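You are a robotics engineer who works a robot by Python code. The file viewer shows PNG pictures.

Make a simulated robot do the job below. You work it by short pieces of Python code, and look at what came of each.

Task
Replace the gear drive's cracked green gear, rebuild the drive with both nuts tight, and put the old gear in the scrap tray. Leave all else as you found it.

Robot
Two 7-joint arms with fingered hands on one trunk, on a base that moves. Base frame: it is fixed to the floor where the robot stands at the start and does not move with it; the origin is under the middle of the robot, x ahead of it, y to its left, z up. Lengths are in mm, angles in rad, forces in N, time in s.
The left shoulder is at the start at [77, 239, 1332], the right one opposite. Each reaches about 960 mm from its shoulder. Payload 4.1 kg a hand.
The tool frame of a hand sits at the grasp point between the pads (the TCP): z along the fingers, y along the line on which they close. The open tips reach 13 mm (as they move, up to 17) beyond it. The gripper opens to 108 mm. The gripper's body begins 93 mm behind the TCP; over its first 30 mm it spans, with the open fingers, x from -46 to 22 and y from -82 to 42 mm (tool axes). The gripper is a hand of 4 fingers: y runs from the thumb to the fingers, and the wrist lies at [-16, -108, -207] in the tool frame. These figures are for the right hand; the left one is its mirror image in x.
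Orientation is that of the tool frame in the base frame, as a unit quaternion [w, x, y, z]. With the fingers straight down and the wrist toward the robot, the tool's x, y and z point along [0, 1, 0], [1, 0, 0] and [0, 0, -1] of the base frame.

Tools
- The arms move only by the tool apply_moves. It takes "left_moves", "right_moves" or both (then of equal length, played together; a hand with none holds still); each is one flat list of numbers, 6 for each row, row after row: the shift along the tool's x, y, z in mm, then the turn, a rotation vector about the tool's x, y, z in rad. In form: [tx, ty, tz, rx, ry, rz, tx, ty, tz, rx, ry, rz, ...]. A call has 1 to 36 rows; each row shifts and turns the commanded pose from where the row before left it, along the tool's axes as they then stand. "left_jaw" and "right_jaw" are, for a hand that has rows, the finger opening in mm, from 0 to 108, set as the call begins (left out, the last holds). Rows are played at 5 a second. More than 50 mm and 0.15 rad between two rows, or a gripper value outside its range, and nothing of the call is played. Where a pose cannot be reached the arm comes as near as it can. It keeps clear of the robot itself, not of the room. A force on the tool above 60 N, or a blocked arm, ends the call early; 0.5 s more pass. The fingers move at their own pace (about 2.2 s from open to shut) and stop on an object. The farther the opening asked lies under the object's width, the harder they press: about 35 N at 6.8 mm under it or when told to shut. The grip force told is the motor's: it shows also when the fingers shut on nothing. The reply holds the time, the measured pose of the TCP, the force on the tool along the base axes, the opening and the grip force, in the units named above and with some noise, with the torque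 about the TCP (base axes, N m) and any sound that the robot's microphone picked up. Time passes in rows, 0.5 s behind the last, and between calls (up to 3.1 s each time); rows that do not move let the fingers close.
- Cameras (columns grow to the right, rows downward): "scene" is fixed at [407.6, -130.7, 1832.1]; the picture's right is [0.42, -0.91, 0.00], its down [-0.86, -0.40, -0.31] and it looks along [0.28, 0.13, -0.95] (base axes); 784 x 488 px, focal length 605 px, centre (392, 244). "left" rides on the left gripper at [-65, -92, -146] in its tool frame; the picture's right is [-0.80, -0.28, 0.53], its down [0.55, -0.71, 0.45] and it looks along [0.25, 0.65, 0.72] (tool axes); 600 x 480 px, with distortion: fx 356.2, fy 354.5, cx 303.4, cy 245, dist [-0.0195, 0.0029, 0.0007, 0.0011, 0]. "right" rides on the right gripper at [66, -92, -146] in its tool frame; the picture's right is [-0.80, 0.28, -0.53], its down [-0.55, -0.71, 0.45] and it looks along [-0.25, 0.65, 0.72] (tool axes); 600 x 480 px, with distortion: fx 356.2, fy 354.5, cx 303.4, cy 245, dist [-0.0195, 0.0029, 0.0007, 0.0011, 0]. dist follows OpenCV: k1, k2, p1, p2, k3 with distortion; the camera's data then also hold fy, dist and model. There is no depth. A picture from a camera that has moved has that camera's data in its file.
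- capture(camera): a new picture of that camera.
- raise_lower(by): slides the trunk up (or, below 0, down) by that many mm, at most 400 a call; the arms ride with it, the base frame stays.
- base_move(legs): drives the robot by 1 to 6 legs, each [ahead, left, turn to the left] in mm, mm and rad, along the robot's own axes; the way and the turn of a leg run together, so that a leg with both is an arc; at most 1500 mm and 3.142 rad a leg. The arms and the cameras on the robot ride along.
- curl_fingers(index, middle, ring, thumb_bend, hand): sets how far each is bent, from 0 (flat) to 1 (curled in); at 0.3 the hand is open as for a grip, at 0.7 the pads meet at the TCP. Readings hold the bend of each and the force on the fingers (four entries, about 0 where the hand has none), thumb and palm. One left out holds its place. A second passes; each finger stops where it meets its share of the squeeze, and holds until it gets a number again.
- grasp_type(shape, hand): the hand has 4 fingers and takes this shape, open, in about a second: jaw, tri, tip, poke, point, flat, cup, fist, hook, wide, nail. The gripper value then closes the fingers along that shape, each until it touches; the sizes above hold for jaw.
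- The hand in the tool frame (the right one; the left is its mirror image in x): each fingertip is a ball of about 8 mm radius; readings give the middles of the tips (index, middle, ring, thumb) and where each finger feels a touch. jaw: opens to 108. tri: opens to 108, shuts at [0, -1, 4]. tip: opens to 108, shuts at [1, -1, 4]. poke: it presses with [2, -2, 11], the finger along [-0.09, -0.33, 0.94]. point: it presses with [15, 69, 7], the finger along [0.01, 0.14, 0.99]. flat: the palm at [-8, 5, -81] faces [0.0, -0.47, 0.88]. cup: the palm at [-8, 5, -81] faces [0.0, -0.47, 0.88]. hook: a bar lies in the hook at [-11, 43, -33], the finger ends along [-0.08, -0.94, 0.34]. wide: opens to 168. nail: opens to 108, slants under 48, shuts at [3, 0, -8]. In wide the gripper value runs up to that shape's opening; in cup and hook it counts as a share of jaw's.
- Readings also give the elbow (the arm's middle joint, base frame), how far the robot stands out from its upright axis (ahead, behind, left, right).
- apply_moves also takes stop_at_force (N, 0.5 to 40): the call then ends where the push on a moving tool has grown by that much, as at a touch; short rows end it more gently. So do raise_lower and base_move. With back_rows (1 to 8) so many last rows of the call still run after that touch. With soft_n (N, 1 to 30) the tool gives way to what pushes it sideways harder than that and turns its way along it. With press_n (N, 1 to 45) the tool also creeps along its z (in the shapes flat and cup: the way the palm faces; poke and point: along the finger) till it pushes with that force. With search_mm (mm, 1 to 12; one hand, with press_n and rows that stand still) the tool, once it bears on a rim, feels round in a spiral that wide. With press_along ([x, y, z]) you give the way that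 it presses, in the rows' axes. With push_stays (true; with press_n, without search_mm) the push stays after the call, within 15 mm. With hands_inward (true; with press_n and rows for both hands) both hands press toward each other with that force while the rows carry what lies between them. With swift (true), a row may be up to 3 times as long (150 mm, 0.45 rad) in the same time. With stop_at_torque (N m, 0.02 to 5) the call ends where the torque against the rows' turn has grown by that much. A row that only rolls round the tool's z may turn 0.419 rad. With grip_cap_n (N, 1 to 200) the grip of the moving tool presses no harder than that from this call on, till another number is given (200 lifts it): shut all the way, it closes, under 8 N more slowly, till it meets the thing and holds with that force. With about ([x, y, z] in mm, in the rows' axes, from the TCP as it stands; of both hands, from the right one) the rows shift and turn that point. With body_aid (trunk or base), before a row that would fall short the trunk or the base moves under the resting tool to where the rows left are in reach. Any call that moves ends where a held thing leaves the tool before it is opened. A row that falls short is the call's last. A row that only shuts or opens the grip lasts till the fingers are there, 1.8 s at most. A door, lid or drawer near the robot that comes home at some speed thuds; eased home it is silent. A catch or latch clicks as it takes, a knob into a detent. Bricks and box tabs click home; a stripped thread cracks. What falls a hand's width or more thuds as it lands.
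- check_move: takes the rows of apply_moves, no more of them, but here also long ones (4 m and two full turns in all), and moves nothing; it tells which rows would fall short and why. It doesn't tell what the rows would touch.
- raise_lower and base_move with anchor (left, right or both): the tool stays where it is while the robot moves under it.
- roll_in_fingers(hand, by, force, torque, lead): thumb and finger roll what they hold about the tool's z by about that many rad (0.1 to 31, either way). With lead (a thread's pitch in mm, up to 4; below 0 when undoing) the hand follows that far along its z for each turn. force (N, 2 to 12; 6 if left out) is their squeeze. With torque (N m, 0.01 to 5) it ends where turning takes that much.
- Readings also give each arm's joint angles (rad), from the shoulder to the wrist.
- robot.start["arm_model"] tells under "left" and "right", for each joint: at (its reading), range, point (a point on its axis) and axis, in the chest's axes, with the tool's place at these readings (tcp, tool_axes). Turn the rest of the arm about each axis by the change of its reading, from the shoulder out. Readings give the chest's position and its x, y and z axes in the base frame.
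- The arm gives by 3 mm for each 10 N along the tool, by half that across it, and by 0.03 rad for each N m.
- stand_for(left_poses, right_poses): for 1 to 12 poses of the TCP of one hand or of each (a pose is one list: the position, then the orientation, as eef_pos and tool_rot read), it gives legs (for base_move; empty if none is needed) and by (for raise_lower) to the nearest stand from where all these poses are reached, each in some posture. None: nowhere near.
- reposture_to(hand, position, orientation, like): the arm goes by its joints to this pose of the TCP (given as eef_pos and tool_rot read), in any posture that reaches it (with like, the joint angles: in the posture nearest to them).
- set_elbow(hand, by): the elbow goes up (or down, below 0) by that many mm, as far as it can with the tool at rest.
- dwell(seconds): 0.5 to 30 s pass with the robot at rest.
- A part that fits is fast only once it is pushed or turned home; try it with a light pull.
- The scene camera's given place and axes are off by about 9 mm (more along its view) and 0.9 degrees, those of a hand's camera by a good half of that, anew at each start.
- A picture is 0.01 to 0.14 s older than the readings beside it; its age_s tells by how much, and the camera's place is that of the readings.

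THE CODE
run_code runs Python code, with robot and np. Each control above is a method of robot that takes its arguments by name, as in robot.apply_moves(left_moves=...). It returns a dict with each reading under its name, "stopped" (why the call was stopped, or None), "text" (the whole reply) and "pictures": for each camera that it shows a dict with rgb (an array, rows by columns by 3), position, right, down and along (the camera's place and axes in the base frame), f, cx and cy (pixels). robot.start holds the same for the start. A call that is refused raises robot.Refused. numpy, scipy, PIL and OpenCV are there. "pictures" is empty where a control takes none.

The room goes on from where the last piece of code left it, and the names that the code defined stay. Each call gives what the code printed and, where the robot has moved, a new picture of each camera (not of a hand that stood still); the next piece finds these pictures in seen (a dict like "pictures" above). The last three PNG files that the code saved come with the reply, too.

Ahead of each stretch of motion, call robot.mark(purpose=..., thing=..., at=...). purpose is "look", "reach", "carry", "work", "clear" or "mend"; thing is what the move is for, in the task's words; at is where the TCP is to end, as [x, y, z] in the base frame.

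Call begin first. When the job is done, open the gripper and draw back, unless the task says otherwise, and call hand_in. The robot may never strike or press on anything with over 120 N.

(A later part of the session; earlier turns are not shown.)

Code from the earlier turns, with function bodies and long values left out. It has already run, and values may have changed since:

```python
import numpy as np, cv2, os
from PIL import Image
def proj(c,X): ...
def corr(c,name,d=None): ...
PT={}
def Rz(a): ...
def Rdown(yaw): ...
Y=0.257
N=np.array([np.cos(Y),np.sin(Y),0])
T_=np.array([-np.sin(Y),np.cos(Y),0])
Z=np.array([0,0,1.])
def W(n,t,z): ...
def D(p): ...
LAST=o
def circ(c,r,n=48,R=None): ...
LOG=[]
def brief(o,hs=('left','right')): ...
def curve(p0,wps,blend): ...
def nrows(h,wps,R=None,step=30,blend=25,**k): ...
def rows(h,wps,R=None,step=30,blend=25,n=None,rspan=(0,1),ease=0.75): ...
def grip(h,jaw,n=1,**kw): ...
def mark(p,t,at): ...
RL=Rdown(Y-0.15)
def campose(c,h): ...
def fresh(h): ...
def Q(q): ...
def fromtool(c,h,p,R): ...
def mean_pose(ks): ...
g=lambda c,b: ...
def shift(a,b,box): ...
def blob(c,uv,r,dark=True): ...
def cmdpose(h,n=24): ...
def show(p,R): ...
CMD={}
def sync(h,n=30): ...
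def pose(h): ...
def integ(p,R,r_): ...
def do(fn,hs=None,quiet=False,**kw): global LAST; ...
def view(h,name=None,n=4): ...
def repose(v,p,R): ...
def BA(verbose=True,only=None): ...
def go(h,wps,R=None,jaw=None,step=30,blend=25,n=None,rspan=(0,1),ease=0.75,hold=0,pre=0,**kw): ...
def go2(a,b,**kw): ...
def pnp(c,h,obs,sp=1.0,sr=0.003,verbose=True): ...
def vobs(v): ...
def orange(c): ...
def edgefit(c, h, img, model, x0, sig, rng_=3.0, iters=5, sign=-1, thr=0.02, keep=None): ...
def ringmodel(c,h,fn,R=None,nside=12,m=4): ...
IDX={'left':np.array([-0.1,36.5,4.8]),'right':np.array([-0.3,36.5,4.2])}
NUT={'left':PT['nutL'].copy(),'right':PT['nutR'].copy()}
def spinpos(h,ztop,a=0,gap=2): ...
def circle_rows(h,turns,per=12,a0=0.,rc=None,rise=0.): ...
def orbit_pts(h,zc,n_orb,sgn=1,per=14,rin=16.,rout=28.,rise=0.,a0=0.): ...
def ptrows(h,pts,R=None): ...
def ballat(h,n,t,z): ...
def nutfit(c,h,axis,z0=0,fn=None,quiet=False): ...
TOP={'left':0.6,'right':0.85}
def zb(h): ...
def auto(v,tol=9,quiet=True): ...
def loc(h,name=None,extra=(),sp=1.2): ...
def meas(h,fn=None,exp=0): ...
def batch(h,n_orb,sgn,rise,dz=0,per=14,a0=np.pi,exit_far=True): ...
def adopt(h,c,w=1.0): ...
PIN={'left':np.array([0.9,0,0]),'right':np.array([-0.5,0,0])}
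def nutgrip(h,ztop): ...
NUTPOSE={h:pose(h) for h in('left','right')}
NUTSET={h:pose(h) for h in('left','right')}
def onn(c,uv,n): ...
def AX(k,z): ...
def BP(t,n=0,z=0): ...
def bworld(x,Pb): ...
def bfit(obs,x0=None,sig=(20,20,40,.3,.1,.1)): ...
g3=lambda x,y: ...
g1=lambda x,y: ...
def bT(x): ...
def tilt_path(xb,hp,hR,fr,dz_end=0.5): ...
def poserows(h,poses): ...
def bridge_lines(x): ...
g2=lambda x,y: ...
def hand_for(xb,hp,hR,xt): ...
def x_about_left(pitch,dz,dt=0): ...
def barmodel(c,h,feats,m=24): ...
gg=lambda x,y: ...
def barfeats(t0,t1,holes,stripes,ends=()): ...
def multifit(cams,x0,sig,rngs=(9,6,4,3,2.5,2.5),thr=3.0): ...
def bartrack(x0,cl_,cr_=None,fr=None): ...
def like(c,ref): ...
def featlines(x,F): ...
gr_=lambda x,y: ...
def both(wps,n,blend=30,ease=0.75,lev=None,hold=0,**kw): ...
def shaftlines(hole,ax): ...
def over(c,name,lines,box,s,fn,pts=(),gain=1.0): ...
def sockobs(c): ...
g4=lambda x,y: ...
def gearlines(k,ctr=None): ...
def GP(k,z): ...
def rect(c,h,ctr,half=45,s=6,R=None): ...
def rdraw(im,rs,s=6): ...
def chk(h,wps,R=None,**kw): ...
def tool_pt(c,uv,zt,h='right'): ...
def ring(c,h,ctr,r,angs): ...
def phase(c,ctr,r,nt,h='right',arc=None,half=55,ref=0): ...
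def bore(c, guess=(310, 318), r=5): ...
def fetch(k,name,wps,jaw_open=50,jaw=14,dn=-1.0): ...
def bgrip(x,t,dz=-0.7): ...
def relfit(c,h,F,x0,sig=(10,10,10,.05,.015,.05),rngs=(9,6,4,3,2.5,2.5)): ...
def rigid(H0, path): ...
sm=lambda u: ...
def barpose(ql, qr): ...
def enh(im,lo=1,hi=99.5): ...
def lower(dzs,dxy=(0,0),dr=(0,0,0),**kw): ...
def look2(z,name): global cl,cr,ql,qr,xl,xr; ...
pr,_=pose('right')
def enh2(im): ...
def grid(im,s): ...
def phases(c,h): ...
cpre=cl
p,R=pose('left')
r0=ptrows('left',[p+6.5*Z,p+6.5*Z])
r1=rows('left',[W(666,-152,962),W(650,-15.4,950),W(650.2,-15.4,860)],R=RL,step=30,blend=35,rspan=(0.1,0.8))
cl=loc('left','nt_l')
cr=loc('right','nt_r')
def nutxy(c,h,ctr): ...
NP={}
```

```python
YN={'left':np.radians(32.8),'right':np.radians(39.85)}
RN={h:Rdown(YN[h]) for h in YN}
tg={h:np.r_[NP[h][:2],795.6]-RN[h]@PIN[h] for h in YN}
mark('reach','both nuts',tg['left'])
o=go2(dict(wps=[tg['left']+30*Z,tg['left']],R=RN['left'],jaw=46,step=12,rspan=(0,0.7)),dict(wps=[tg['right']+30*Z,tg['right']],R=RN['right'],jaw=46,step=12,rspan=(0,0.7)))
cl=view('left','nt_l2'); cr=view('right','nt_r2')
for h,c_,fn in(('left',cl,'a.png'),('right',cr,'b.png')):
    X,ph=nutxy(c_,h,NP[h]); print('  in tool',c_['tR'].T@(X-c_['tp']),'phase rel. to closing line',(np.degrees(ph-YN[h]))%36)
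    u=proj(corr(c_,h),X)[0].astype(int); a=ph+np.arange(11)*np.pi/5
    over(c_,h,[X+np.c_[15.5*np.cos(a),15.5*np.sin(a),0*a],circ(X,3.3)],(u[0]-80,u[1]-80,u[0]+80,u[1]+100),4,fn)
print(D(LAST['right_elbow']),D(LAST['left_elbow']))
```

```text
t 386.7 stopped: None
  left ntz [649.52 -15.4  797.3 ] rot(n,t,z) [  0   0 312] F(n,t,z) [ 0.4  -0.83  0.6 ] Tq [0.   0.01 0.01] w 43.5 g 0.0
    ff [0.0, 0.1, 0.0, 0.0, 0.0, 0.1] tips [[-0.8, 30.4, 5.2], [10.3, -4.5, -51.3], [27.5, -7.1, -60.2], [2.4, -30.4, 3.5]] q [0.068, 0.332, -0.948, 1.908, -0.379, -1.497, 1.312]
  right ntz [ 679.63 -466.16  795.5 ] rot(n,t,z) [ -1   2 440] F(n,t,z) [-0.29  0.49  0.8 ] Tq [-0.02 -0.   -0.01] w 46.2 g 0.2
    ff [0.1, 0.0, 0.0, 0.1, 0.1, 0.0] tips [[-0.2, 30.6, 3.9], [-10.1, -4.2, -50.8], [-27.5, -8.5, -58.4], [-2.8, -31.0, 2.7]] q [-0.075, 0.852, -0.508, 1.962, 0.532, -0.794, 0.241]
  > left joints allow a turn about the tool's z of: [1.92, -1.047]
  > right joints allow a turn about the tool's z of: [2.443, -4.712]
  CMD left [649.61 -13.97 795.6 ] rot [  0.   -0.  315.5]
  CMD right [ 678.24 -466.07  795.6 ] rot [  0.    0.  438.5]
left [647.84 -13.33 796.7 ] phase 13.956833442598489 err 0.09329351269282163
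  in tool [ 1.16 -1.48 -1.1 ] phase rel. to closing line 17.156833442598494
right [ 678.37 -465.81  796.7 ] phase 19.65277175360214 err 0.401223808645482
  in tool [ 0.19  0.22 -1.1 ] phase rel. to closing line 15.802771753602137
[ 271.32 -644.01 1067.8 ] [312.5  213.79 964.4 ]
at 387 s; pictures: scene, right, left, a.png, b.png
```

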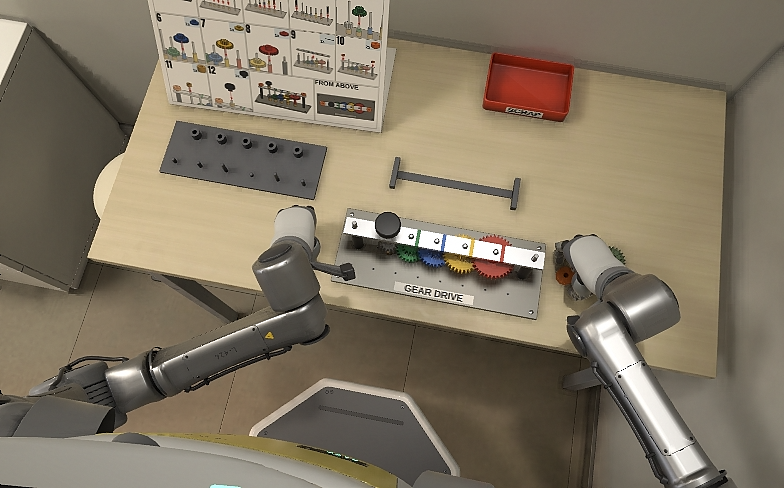

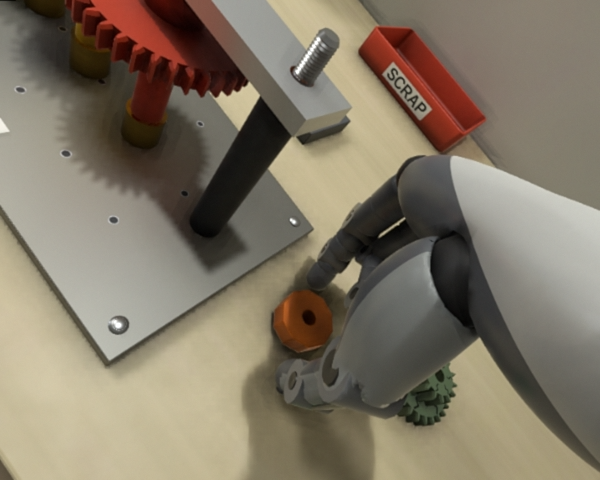

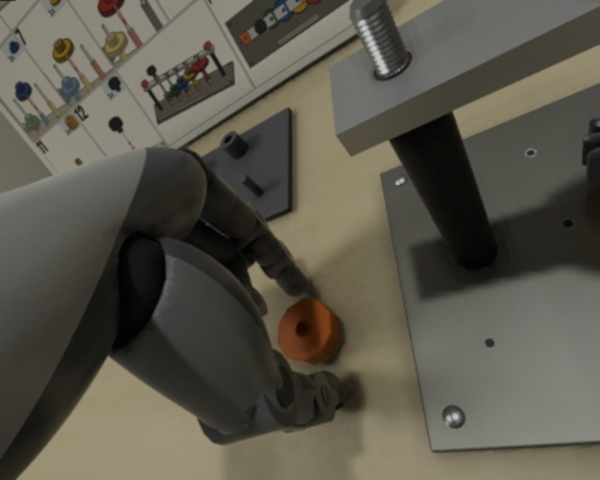

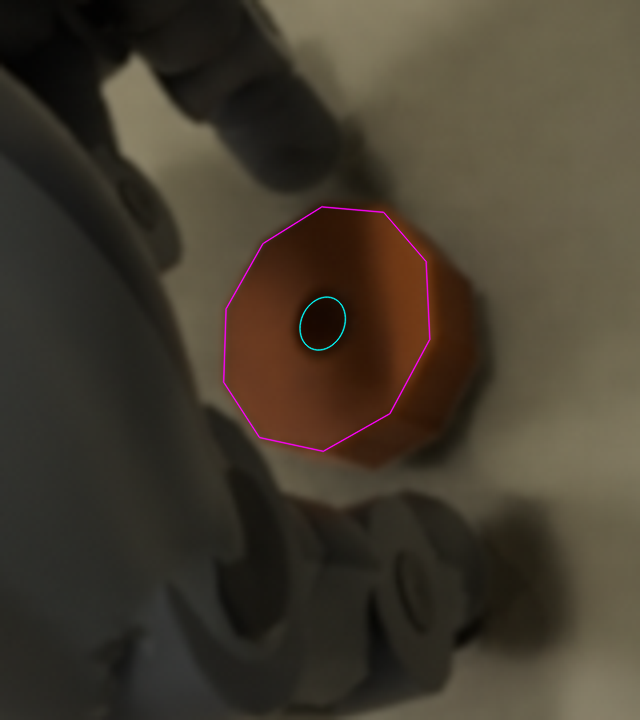

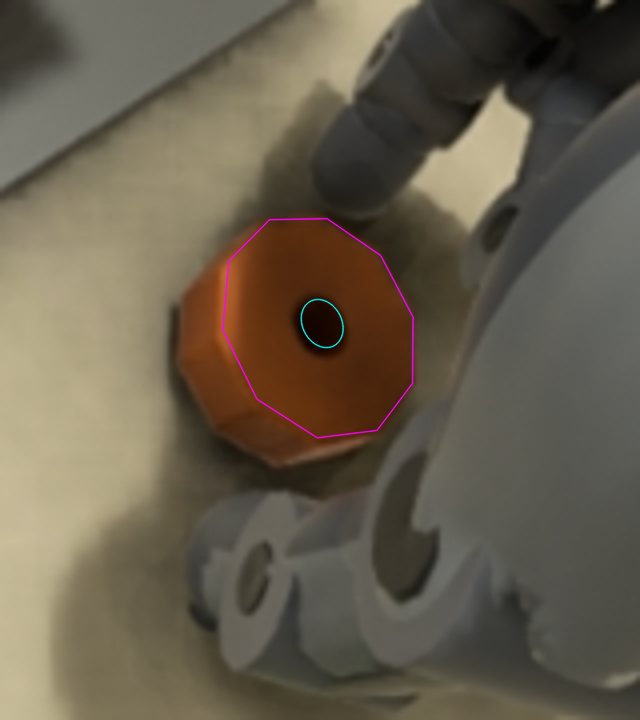

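```python
pl,Rl=pose('left')
o=do('apply_moves',left_moves=ptrows('left',[pl+Rl@np.array([0.6,-0.5,0.4])]*3),right_moves=[0.]*18,left_jaw=0,right_jaw=0,grip_cap_n=12)
o=LAST
if min(o['left_grip_force'],o['right_grip_force'])<6: o=do('apply_moves',left_moves=[0.]*6,right_moves=[0.]*6)
cl=view('left','nt_l3'); cr=view('right','nt_r3')
INH={}
for h,c_ in(('left',cl),('right',cr)):
    X,ph=nutxy(c_,h,NP[h]); INH[h]=c_['tR'].T@(X-c_['tp']); print('  in tool',INH[h],'phase',(np.degrees(ph-YN[h]))%36)
print({h:D(PT[k]) for h,k in(('left','nutL'),('right','nutR'))})
assert min(LAST['left_grip_force'],LAST['right_grip_force'])>6
YN['right']=Y+0.15; RN['right']=Rdown(YN['right'])
STUD={'left':PT['nutL'],'right':PT['nutR']}
tg={h:np.r_[STUD[h][:2],926.0]-RN[h]@PIN[h] for h in YN}
mark('carry','both nuts',tg['left'])
pl,_=pose('left'); pr,_=pose('right')
o=go2(dict(wps=[np.r_[pl[:2],935],tg['left']+14*Z,tg['left']],R=RN['left'],blend=25,step=24),dict(wps=[np.r_[pr[:2],935],tg['right']+14*Z,tg['right']],R=RN['right'],blend=25,step=24,rspan=(0.03,0.5)))
cl=loc('left','nt_l4'); cr=loc('right','nt_r4')
for h,c_,fn in(('left',cl,'a.png'),('right',cr,'b.png')):
    X,ph=nutxy(c_,h,c_['tp']+c_['tR']@np.array([PIN[h][0],0,-0.5])); print('  in tool',c_['tR'].T@(X-c_['tp']),'to stud',D(X-STUD[h]))
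    u=proj(corr(c_,h),X)[0].astype(int); a=ph+np.arange(11)*np.pi/5; V=np.c_[15.5*np.cos(a),15.5*np.sin(a),0*a]
    over(c_,h,[X+V,X-12*Z+V,circ(STUD[h],3),circ(STUD[h]-16*Z,4.4)],(u[0]-80,u[1]-70,u[0]+80,u[1]+90),5,fn,gain=1.4)
```

```text
t 388.8 stopped: None
  left ntz [649.36 -14.02 795.6 ] rot(n,t,z) [ -2  -1 312] F(n,t,z) [-0.43  0.32  0.5 ] Tq [-0.01  0.02 -0.02] w 24.9 g 12.3
    ff [10.5, 0.1, 0.0, 0.0, 10.6, 0.0] tips [[-0.5, 18.5, 3.7], [9.5, -3.2, -61.9], [26.9, -6.3, -70.0], [0.7, -23.3, 3.5]] q [0.066, 0.332, -0.949, 1.908, -0.38, -1.497, 1.314]
  right ntz [ 679.27 -465.96  795.6 ] rot(n,t,z) [ -1   2 440] F(n,t,z) [-0.8   0.11 -1.1 ] Tq [ 0.04 -0.01 -0.03] w 28.5 g 5.2
    ff [4.4, 0.0, 0.0, 0.0, 4.3, 0.0] tips [[0.5, 21.0, 3.9], [-9.6, -3.5, -61.3], [-26.6, -5.9, -69.1], [-0.5, -22.3, 2.8]] q [-0.077, 0.85, -0.508, 1.962, 0.531, -0.792, 0.241]
  > left_mean force: [0.12, 0.1, 0.0]
  > left_touch: [[0.7, 13.5, 4.2], -, -, [0.2, -16.6, 3.3]]
  > right_mean force: [-0.07, -0.1, -0.07]
  > right_touch: [[0.6, 14.3, 4.0], -, -, [1.4, -15.3, 2.9]]
  > left joints allow a turn about the tool's z of: [1.92, -1.047]
  > right joints allow a turn about the tool's z of: [2.443, -4.712]
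  CMD left [648.94 -13.56 795.2 ] rot [  0.   -0.  315.5]
  CMD right [ 678.24 -466.07  795.6 ] rot [  0.    0.  438.5]
t 389.5 stopped: None
  left ntz [649.39 -13.92 795.5 ] rot(n,t,z) [ -2  -1 312] F(n,t,z) [-0.4  -0.72  0.  ] Tq [-0.01  0.01  0.  ] w 25.5 g 11.7
    ff [10.8, 0.0, 0.0, 0.1, 10.7, 0.0] tips [[-0.5, 18.5, 3.7], [9.1, -1.2, -63.7], [27.0, -5.3, -71.3], [0.7, -23.3, 3.5]] q [0.066, 0.332, -0.949, 1.908, -0.38, -1.497, 1.314]
  right ntz [ 679.27 -465.96  795.5 ] rot(n,t,z) [ -1   2 440] F(n,t,z) [0.12 0.07 0.4 ] Tq [0.03 0.02 0.  ] w 28.6 g 5.4
    ff [4.3, 0.0, 0.0, 0.0, 4.2, 0.1] tips [[-0.3, 19.9, 4.3], [-9.6, -3.5, -61.3], [-27.6, -4.6, -69.9], [-0.5, -22.3, 2.8]] q [-0.077, 0.85, -0.508, 1.962, 0.531, -0.792, 0.241]
  > left_mean force: [-0.11, -0.09, 0.04]
  > left_touch: [[0.9, 13.8, 4.7], -, -, [-0.1, -17.4, 3.1]]
  > right_mean force: [0.06, 0.2, -0.06]
  > right_touch: [[1.4, 15.7, 3.9], -, -, [1.4, -17.6, 2.9]]
  > left joints allow a turn about the tool's z of: [1.92, -1.047]
  > right joints allow a turn about the tool's z of: [2.443, -4.712]
  CMD left [648.94 -13.56 795.2 ] rot [  0.   -0.  315.5]
  CMD right [ 678.24 -466.07  795.6 ] rot [  0.    0.  438.5]
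left [647.11 -14.01 796.7 ] phase 17.524010339608516 err 0.321084617135516
  in tool [ 0.14 -1.88 -1.5 ] phase 20.72401033960852
right [ 677.81 -465.71  796.7 ] phase 25.525822105554397 err 0.24034908516154802
  in tool [ 0.51 -0.24 -1.1 ] phase 21.67582210555439
{'left': array([667.15, -97.03, 904.87]), 'right': array([ 666.75, -391.54,  904.85])}
Traceback (most recent call last):
  File "code126", line 11, in <module>
    assert min(LAST['left_grip_force'],LAST['right_grip_force'])>6
           ^^^^^^^^^^^^^^^^^^^^^^^^^^^^^^^^^^^^^^^^^^^^^^^^^^^^^^^
AssertionError
at 389 s; pictures: scene, right, left
```

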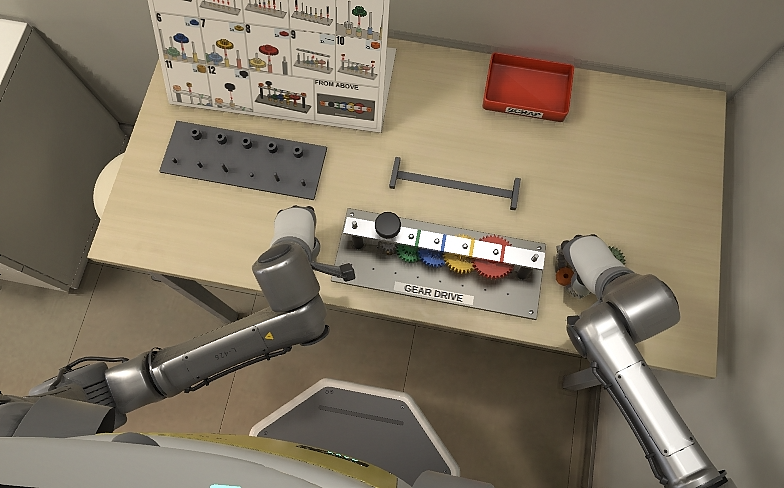

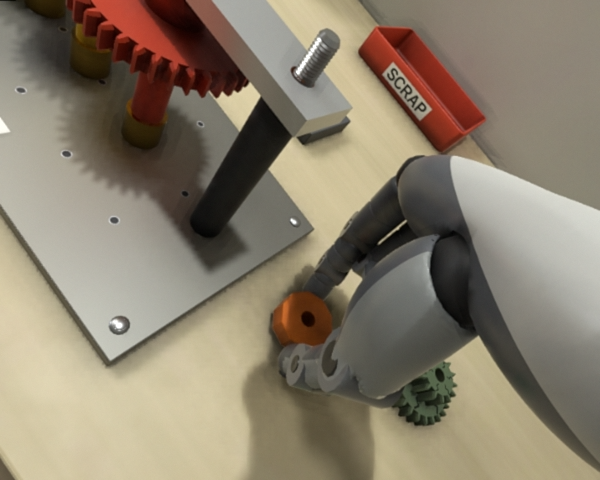

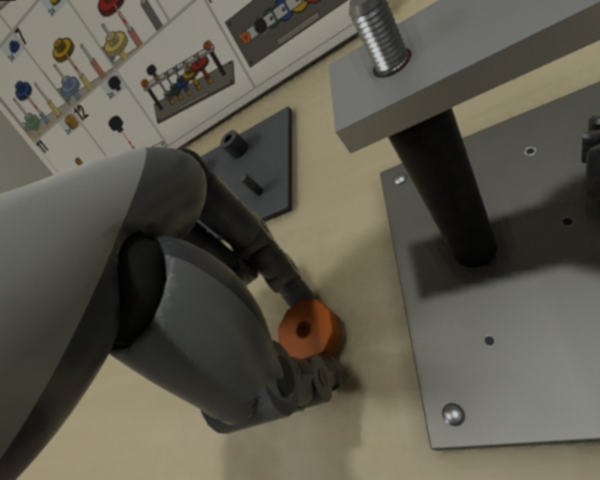

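```python
YN['right']=Y+0.15; RN['right']=Rdown(YN['right'])
STUD={'left':PT['nutL'],'right':PT['nutR']}
INH={'left':np.array([0.2,-1.9,0]),'right':np.array([0.4,-0.5,0])}
tg={h:np.r_[STUD[h][:2],925.0]-RN[h]@INH[h] for h in YN}
mark('carry','both nuts',tg['left'])
pl,_=pose('left'); pr,_=pose('right')
o=go2(dict(wps=[np.r_[pl[:2],938],tg['left']+15*Z,tg['left']],R=RN['left'],blend=22,step=24),dict(wps=[np.r_[pr[:2],938],tg['right']+15*Z,tg['right']],R=RN['right'],blend=22,step=24,rspan=(0.03,0.5)))
cl=loc('left','nt_l4'); cr=loc('right','nt_r4'); NX={}
for h,c_,fn in(('left',cl,'a.png'),('right',cr,'b.png')):
    X,ph=nutxy(c_,h,c_['tp']+c_['tR']@(INH[h]+[0,0,-1.2])); NX[h]=X; print('  in tool',c_['tR'].T@(X-c_['tp']),'to stud',D(X-STUD[h]))
    u=proj(corr(c_,h),X)[0].astype(int); a=ph+np.arange(11)*np.pi/5; V=np.c_[15.5*np.cos(a),15.5*np.sin(a),0*a]
    over(c_,h,[X+V,X-12*Z+V,circ(STUD[h],3),circ(STUD[h]-16*Z,4.4)],(u[0]-80,u[1]-70,u[0]+80,u[1]+90),5,fn,gain=1.4)
```

```text
t 392.8 stopped: None
  left ntz [666.84 -97.4  923.1 ] rot(n,t,z) [  0   0 312] F(n,t,z) [-0.22 -0.05 -0.5 ] Tq [-0.    0.03  0.02] w 25.9 g 11.6
    ff [10.9, 0.0, 0.0, 0.1, 11.0, 0.0] tips [[-0.5, 18.5, 3.7], [9.1, -1.2, -63.7], [27.0, -5.3, -71.3], [0.7, -23.3, 3.5]] q [0.278, 0.117, -0.967, 2.032, -0.363, -1.906, 1.206]
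  right ntz [ 667.56 -390.92  925.2 ] rot(n,t,z) [ -1   2 152] F(n,t,z) [-0.18 -1.09 -0.1 ] Tq [ 0.01 -0.    0.03] w 28.5 g 5.5
    ff [4.6, 0.1, 0.0, 0.1, 4.7, 0.2] tips [[0.8, 21.2, 3.6], [-9.6, -3.5, -61.3], [-28.0, -4.1, -70.1], [-0.5, -22.3, 2.8]] q [-0.014, 0.73, -0.499, 2.353, 0.237, -1.363, 0.688]
  > left_touch: [[0.3, 14.0, 4.0], -, -, [0.0, -16.7, 2.9]]
  > right_touch: [[2.1, 15.3, 4.4], -, -, [0.9, -16.4, 2.4]]
  > left joints allow a turn about the tool's z of: [6.283, -0.349]
  > right joints allow a turn about the tool's z of: [1.571, -5.061]
  CMD left [669.02 -96.63 925.  ] rot [  0.   -0.  315.5]
  CMD right [ 667.31 -391.86  925.  ] rot [ -0.  -0. 150.]
pnp left 3 pts: shift [-1.2  -0.66 -0.21] rot [-0.4  0.9 -0.6] rms 0.05 -> [667.82 -97.29 924.79] rot [ -0.2   1.  315. ]
pnp right 3 pts: shift [-0.68  0.96 -0.33] rot [ 0.7  0.5 -0.1] rms 0.06 -> [ 666.63 -390.89  924.67] rot [  1.3   1.1 150.5]
left [666.16 -97.21 925.99] phase 17.79237344054542 err 0.17851903890844953
  in tool [ 0.58 -1.56 -1.2 ] to stud [-0.99 -0.19 21.12]
right [ 665.57 -389.35  925.88] phase 6.557128549596186 err 0.17632871163682762
  in tool [ 1.69 -0.81 -1.2 ] to stud [-1.18  2.19 21.03]
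at 393 s; pictures: scene, right, left, a.png, b.png
```

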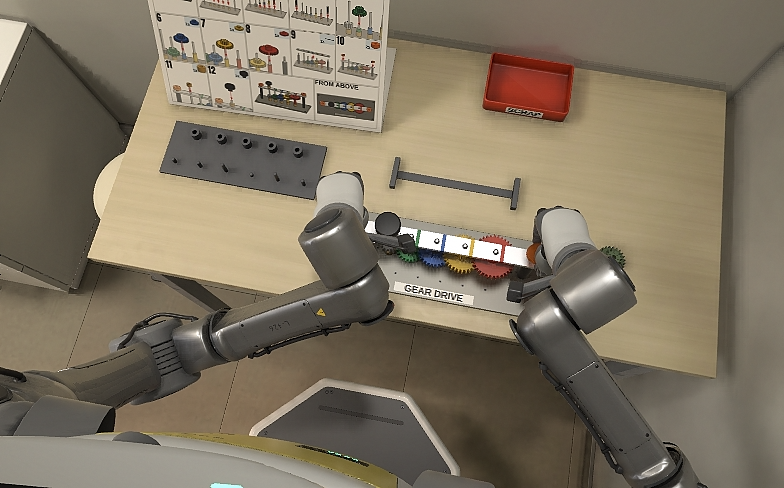

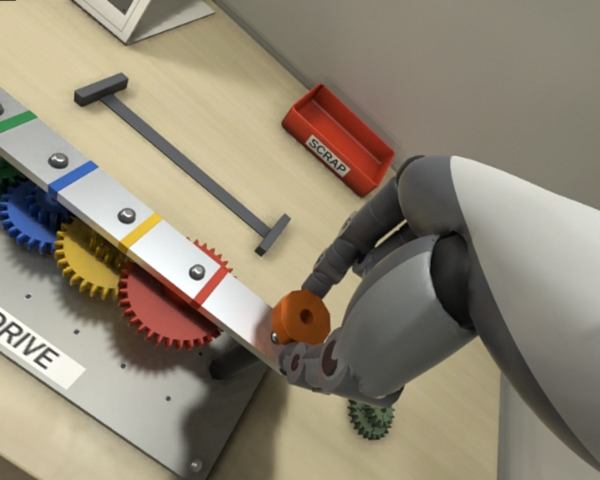

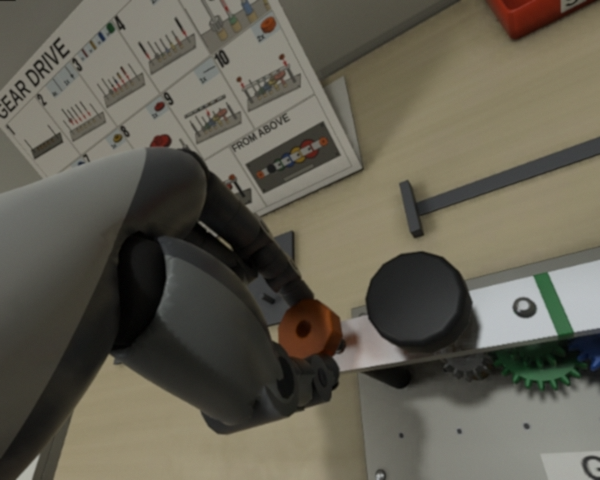

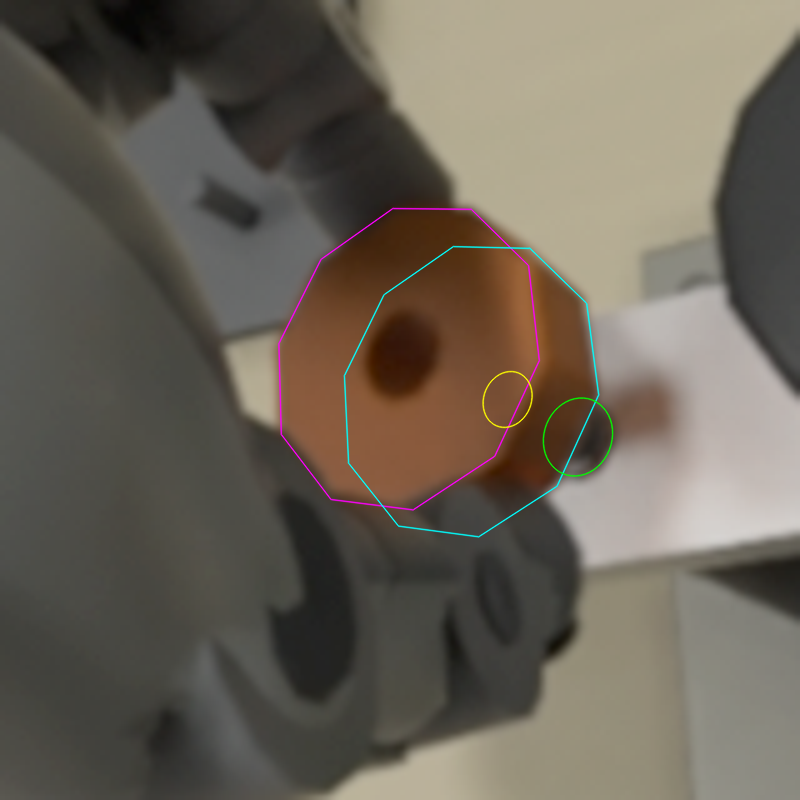

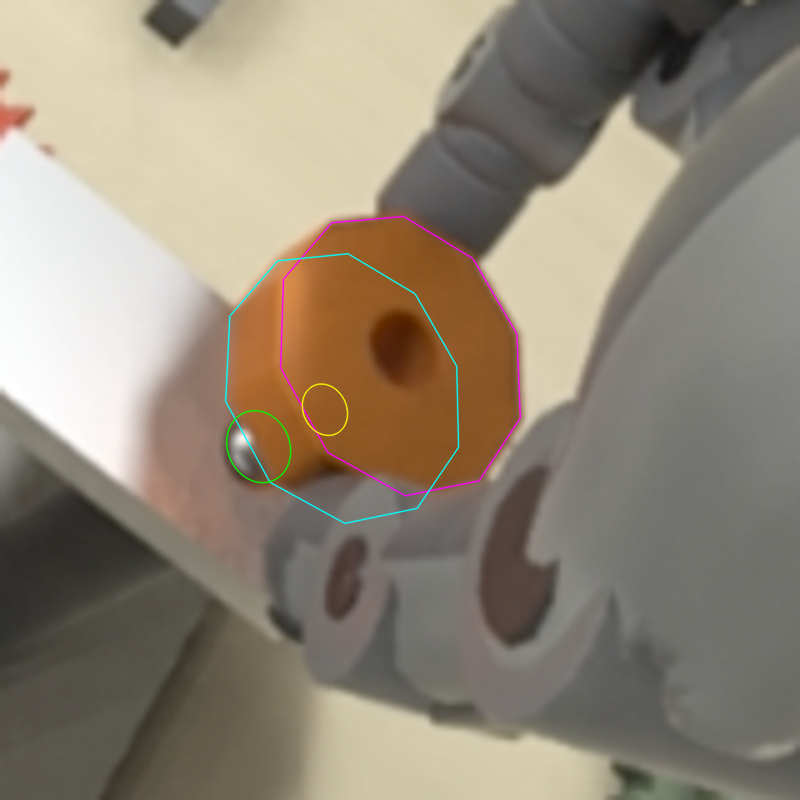

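```python
adopt('left',cl,1.0); adopt('right',cr,1.0)
P_={h:pose(h)[0]+np.r_[(STUD[h]-NX[h])[:2],0] for h in YN}
mark('carry','both nuts',P_['left']-17*Z)
dzs=[-0.5,-1.5,-3.5,-6,-8.5,-11,-13.5,-15.5,-17,-18]
o=do('apply_moves',left_moves=ptrows('left',[P_['left']+z*Z for z in dzs]),right_moves=ptrows('right',[P_['right']+z*Z for z in dzs]),stop_at_force=2.0)
def nutlook(name):
    global cl,cr
    cl=loc('left',name+'l'); cr=loc('right',name+'r')
    for h,c_,fn in(('left',cl,'a.png'),('right',cr,'b.png')):
        X,ph=nutxy(c_,h,c_['tp']+c_['tR']@(INH[h]+[0,0,-1.2])); NX[h]=X; print('  in tool',c_['tR'].T@(X-c_['tp']),'to stud',D(X-STUD[h]))
        u=proj(corr(c_,h),X)[0].astype(int); a=ph+np.arange(11)*np.pi/5; V=np.c_[15.5*np.cos(a),15.5*np.sin(a),0*a]
        over(c_,h,[X+V,X-12*Z+V,circ(STUD[h],3)],(u[0]-80,u[1]-70,u[0]+80,u[1]+90),5,fn,gain=1.4)
nutlook('nt5')
```

```text
t 395.3 stopped: stopped in row 10 (right hand): the force on the tool changed by as much as was asked; the commanded pose now lies on the row's line, as far along as the tool got
  left ntz [670.41 -97.2  907.2 ] rot(n,t,z) [  0   0 312] F(n,t,z) [ 1.26 -0.33 -1.3 ] Tq [ 0.01  0.02 -0.01] w 24.9 g 11.9
    ff [11.8, 0.0, 0.0, 0.0, 10.6, 0.0] tips [[0.0, 19.9, 5.0], [9.1, -1.2, -63.7], [27.0, -5.3, -71.3], [1.4, -22.0, 2.9]] q [0.258, 0.126, -0.97, 1.998, -0.368, -1.859, 1.223]
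  right ntz [ 670.35 -392.89  907.4 ] rot(n,t,z) [  0   0 152] F(n,t,z) [-0.38  0.51 -0.9 ] Tq [ 0.02 -0.01 -0.01] w 28.7 g 5.4
    ff [4.5, 0.1, 0.0, 0.0, 4.2, 0.0] tips [[-0.7, 19.6, 4.6], [-9.6, -3.5, -61.3], [-28.0, -4.1, -70.1], [-0.5, -22.3, 2.8]] q [-0.033, 0.721, -0.504, 2.311, 0.22, -1.312, 0.674]
  > left_touch: [[1.3, 15.1, 4.7], -, -, [0.1, -17.5, 2.5]]
  > right_touch: [[2.1, 14.4, 4.8], -, -, [0.8, -16.4, 3.2]]
  > left joints allow a turn about the tool's z of: [6.109, -0.349]
  > right joints allow a turn about the tool's z of: [1.571, -5.061]
  > stopped in row 10 (right hand): the force on the tool changed by as much as was asked; the commanded pose now lies on the row's line, as far along as the tool got
  CMD left [669.42 -96.48 908.5 ] rot [  0.   -0.  315.5]
  CMD right [ 668.42 -393.54  908.63] rot [ -0.  -0. 150.]
no landmarks
pnp right 1 pts: shift [-0.01  0.06  0.01] rot [ 0.  0. -0.] rms 0.00 -> [ 668.41 -393.48  908.64] rot [  0.3   0.8 150.8]
left [667.86 -96.63 909.7 ] phase 17.338000662411304 err 0.3099827833244995
  in tool [ 0.34 -1.53 -1.2 ] to stud [0.71 0.39 4.83]
right [ 667.12 -391.83  909.84] phase 6.135720984054454 err 0.16732365530836515
  in tool [ 1.83 -1.02 -1.2 ] to stud [ 0.37 -0.29  4.99]
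at 395 s; pictures: scene, right, left, a.png, b.png
```

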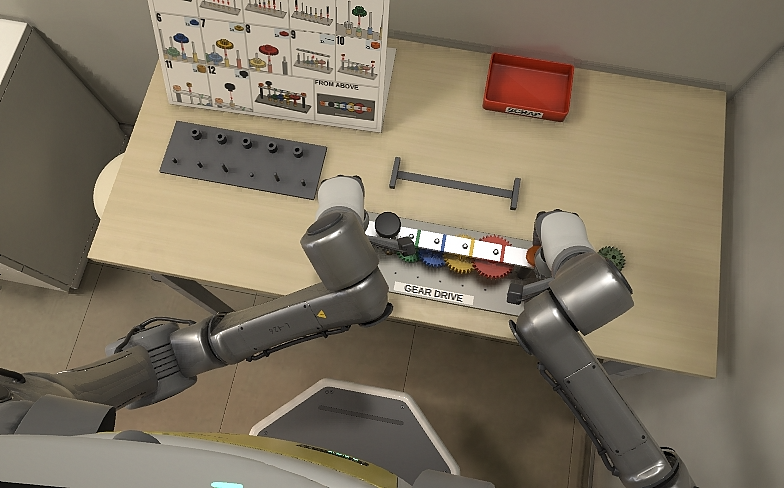

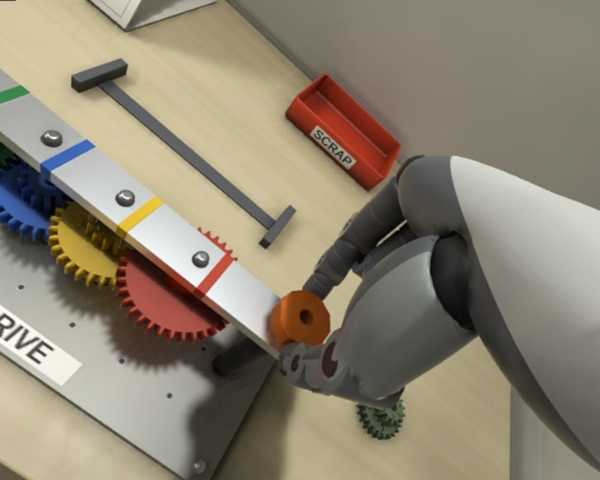

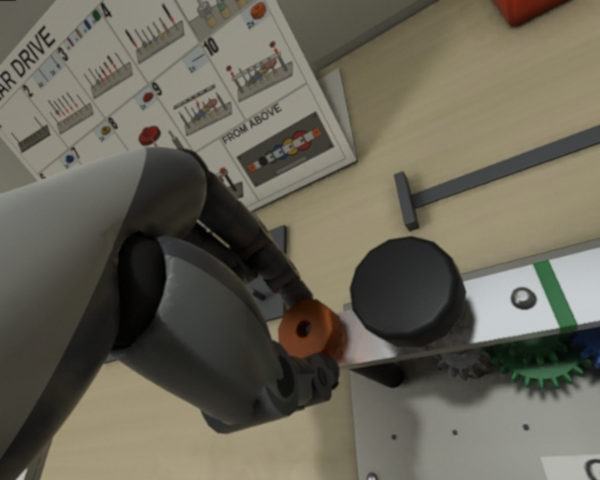

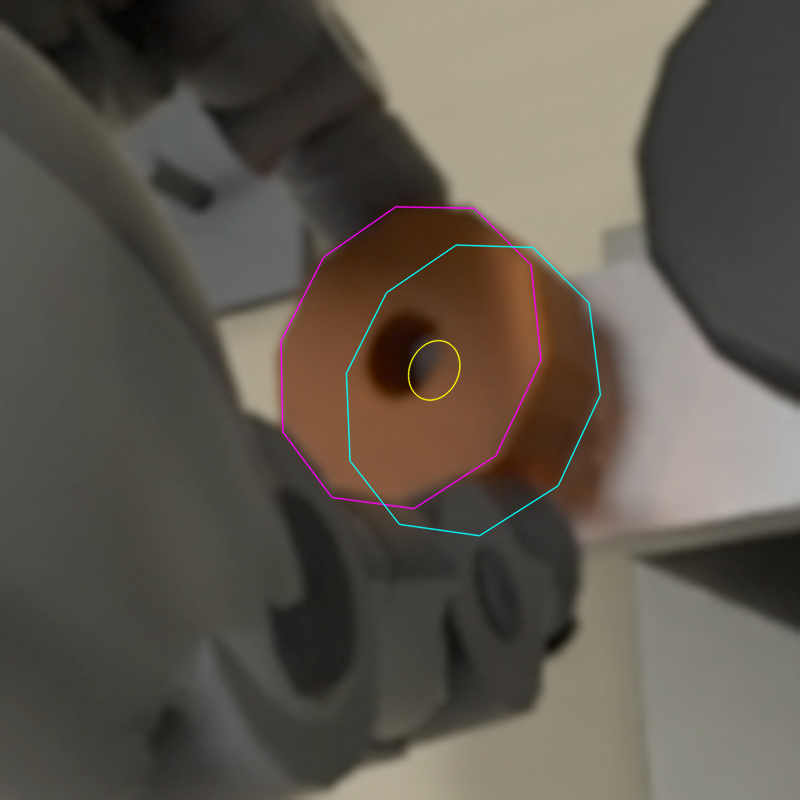

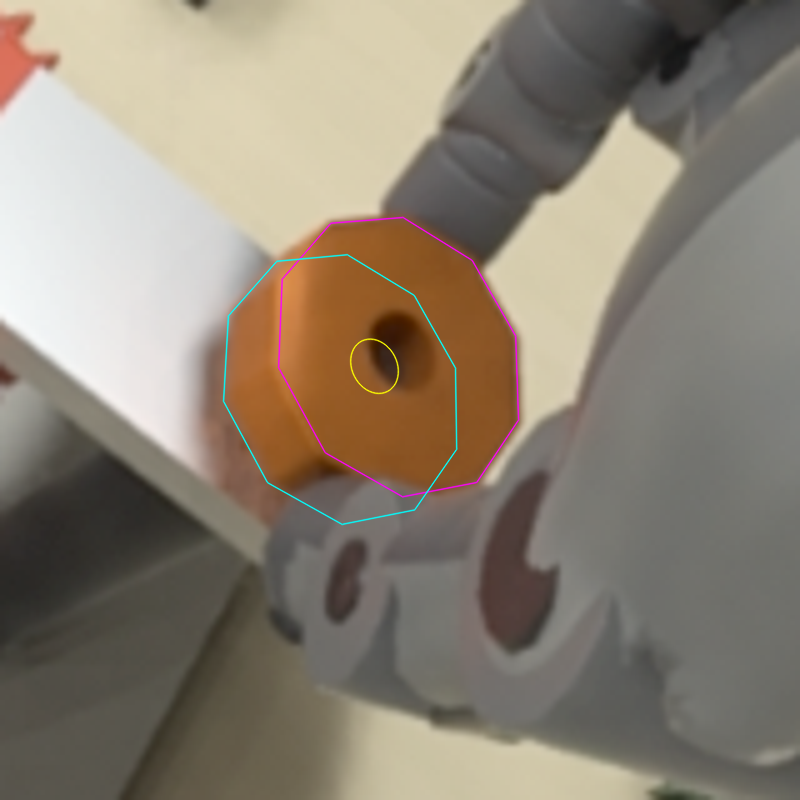

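```python
def twist(h,ang,n,ctr_tool,pre=0,hold=0):
    p,R=pose(h); c0=p+R@ctr_tool; ps=[(p,R)]*pre
    for i in range(1,n+1):
        Q=Rz(-ang*i/n); ps.append((c0+Q@(p-c0),Q@R))
    return poserows(h,ps+[ps[-1]]*hold)
CT={'left':np.array([0.5,-1.5,0]),'right':np.array([1.7,-1.0,0])}
kw=dict(left_moves=twist('left',0.92,7,CT['left'],pre=2),right_moves=twist('right',1.0,7,CT['right'],pre=2))
print(robot.check_move(**kw)['text'].split('\n')[0])
mark('work','both nuts',pose('left')[0])
o=do('apply_moves',press_n=2.5,**kw)
nutlook('nt6')
print(o['text'][-300:])
```

```text
every row is in reach
t 397.7 stopped: None
  left ntz [669.4  -98.69 907.7 ] rot(n,t,z) [  -2   -1 -602] F(n,t,z) [ 2.25 -0.49  0.2 ] Tq [ 0.   -0.02 -0.02] w 26.2 g 12.2
    ff [11.8, 0.0, 0.0, 0.0, 10.0, 0.0] tips [[0.3, 19.5, 3.6], [9.1, -1.2, -63.7], [27.0, -5.3, -71.3], [1.4, -23.1, 3.3]] q [0.349, 0.464, -0.984, 2.183, 0.182, -1.388, 0.642]
  right ntz [ 665.62 -393.2   906.5 ] rot(n,t,z) [   3    3 -854] F(n,t,z) [ 0.3  -3.18  1.6 ] Tq [-0.01 -0.02  0.04] w 29.0 g 11.7
    ff [11.7, 0.0, 0.2, 0.0, 10.5, 0.0] tips [[-0.7, 19.6, 4.6], [-10.1, -2.1, -63.0], [-27.4, -3.9, -71.2], [-1.0, -21.5, 1.9]] q [0.031, 0.265, -0.494, 2.143, -0.405, -1.885, 1.229]
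  > left_touch: [[1.0, 14.5, 5.0], -, -, [0.1, -17.3, 2.6]]
  > right_touch: [[2.3, 15.1, 3.4], -, -, [1.1, -16.5, 1.7]]
  > left joints allow a turn about the tool's z of: [5.236, -1.222]
  > right joints allow a turn about the tool's z of: [0.524, -6.109]
  CMD left [668.83 -97.53 906.5 ] rot [  -0.     0.  -604.5]
  CMD right [ 666.44 -393.75  905.66] rot [  -0.   -0. -850.]
pnp left 6 pts: shift [ 0.01 -0.91  0.46] rot [-0.6  0.1  0.6] rms 0.05 -> [668.84 -98.44 906.97] rot [  -0.8   -0.9 -602.1]
no landmarks
left [668.33 -97.1  908.16] phase 3.9235010003534825 err 0.15548940185189988
  in tool [ 0.81 -1.18 -1.2 ] to stud [ 1.18 -0.08  3.3 ]
right [ 668.28 -392.64  906.86] phase 22.531124867006106 err 0.18954949396038276
  in tool [ 2.11  0.38 -1.2 ] to stud [ 1.53 -1.1   2.01]
rn about the tool's z of: [0.524, -6.109]
trunk travel left (down, up): [-839.0, 101.0]
robot x, y, heading: [223.2, -69.7, 0.262]
stands out: [528.0, 289.0, 453.0, 398.0]
chest position: [228.3, -71.3, 1332.0]
chest axes: [[0.9657, 0.2596, -0.0023], [-0.2596, 0.9657, 0.0005], [0.0023, 0.0001, 1.0]]
at 398 s; pictures: scene, right, left, a.png, b.png
```

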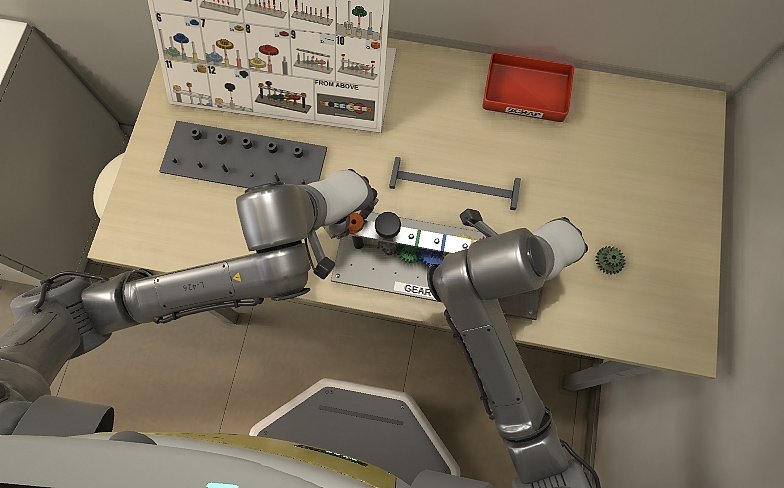

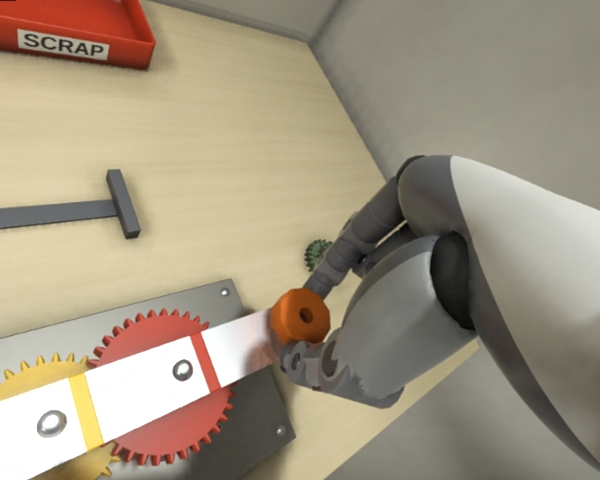

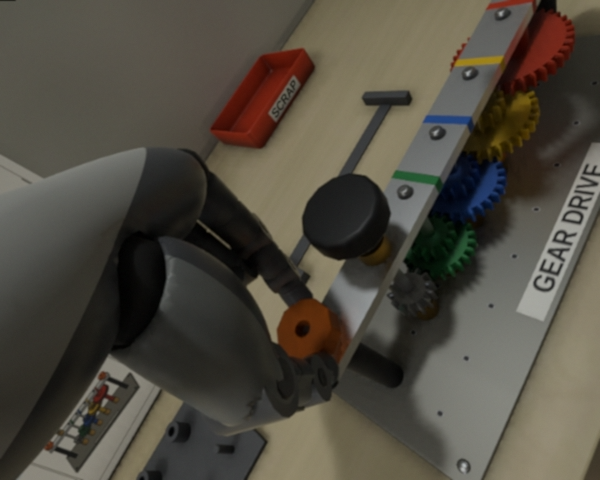

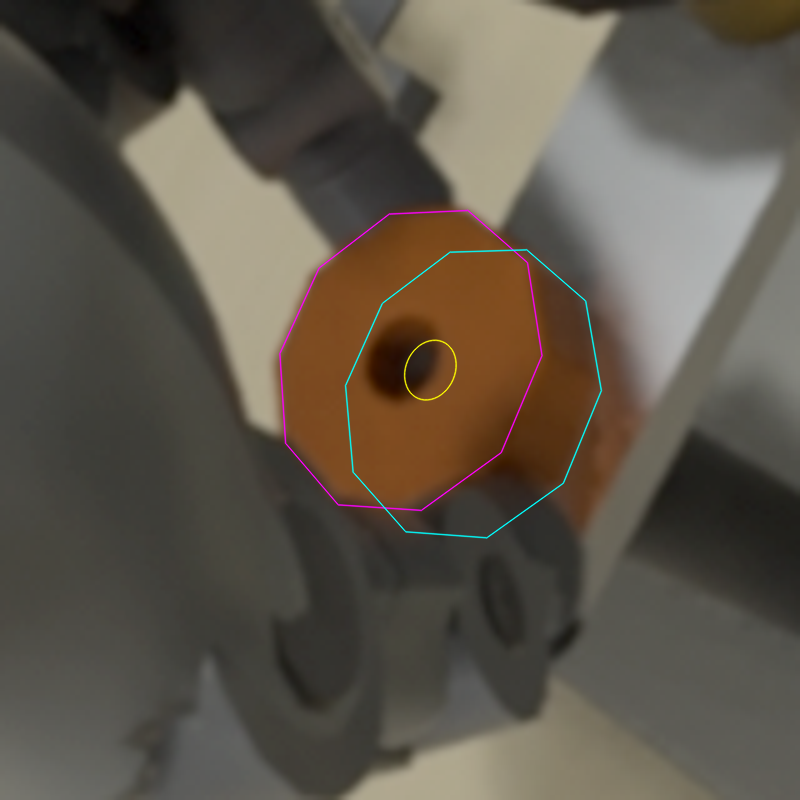

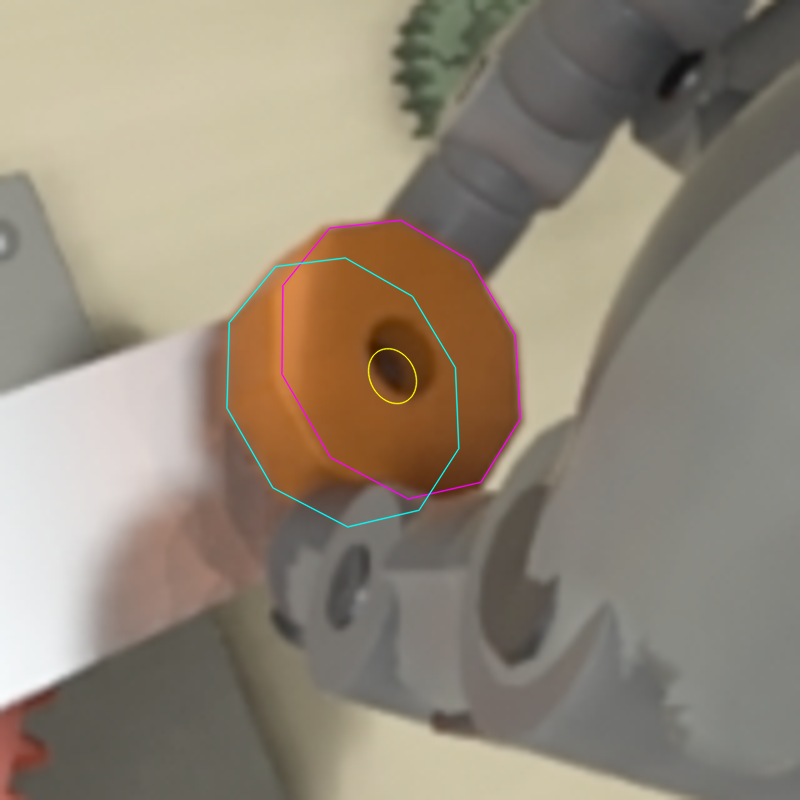

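```python
P_={h:pose(h)[0] for h in YN}
sh={'left':-0.5*N,'right':0.8*T_}
mark('work','both nuts',P_['left']+2.5*Z)
o=do('apply_moves',**{h+'_moves':ptrows(h,[P_[h]+sh[h]+z*Z for z in(1.5,3.0,3.0,3.0)]) for h in YN})
nutlook('nt7')
```

```text
t 399.0 stopped: None
  left ntz [668.57 -99.09 908.5 ] rot(n,t,z) [  -3    0 -600] F(n,t,z) [ 0.74 -0.71 -5.7 ] Tq [ 0.01 -0.    0.01] w 25.7 g 12.4
    ff [11.4, 0.1, 0.0, 0.1, 9.9, 0.0] tips [[0.3, 19.5, 3.6], [9.1, -1.2, -63.7], [27.0, -5.3, -71.3], [1.4, -23.1, 3.3]] q [0.349, 0.464, -0.983, 2.189, 0.183, -1.393, 0.644]
  right ntz [ 665.26 -392.59  907.6 ] rot(n,t,z) [  -2    6 -854] F(n,t,z) [-1.79 -3.25 -2.7 ] Tq [-0.01  0.01  0.  ] w 27.4 g 12.5
    ff [11.0, 0.0, 0.0, 0.0, 9.8, 0.0] tips [[-0.7, 19.6, 4.6], [-10.1, -2.1, -63.0], [-27.4, -3.9, -71.2], [-1.2, -21.3, 3.0]] q [0.035, 0.262, -0.496, 2.145, -0.407, -1.894, 1.225]
  > left_mean force: [1.06, -0.49, -5.24]
  > left_touch: [[1.0, 14.3, 4.2], -, -, [-0.2, -16.9, 3.3]]
  > right_mean force: [-1.03, -4.08, -2.43]
  > right_touch: [[2.7, 15.6, 3.6], -, -, [1.8, -15.4, 2.5]]
  > left joints allow a turn about the tool's z of: [5.236, -1.222]
  > right joints allow a turn about the tool's z of: [0.524, -6.109]
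  CMD left [668.33 -97.53 909.5 ] rot [  -0.     0.  -604.5]
  CMD right [ 666.44 -392.95  908.66] rot [  -0.   -0. -850.]
pnp left 7 pts: shift [ 0.59 -1.2  -1.25] rot [ 1.5 -0.7  1.3] rms 0.25 -> [668.92 -98.74 908.25] rot [   0.4   -0.1 -600.9]
no landmarks
left [667.37 -97.59 909.45] phase 6.345130286239831 err 0.3408350901790689
  in tool [ 0.07 -1.93 -1.2 ] to stud [ 0.22 -0.56  4.59]
right [ 667.93 -391.32  909.86] phase 20.83202689145307 err 0.1019352272250565
  in tool [ 2.18 -0.25 -1.2 ] to stud [1.17 0.22 5.01]
at 399 s; pictures: scene, a.png, b.png
```

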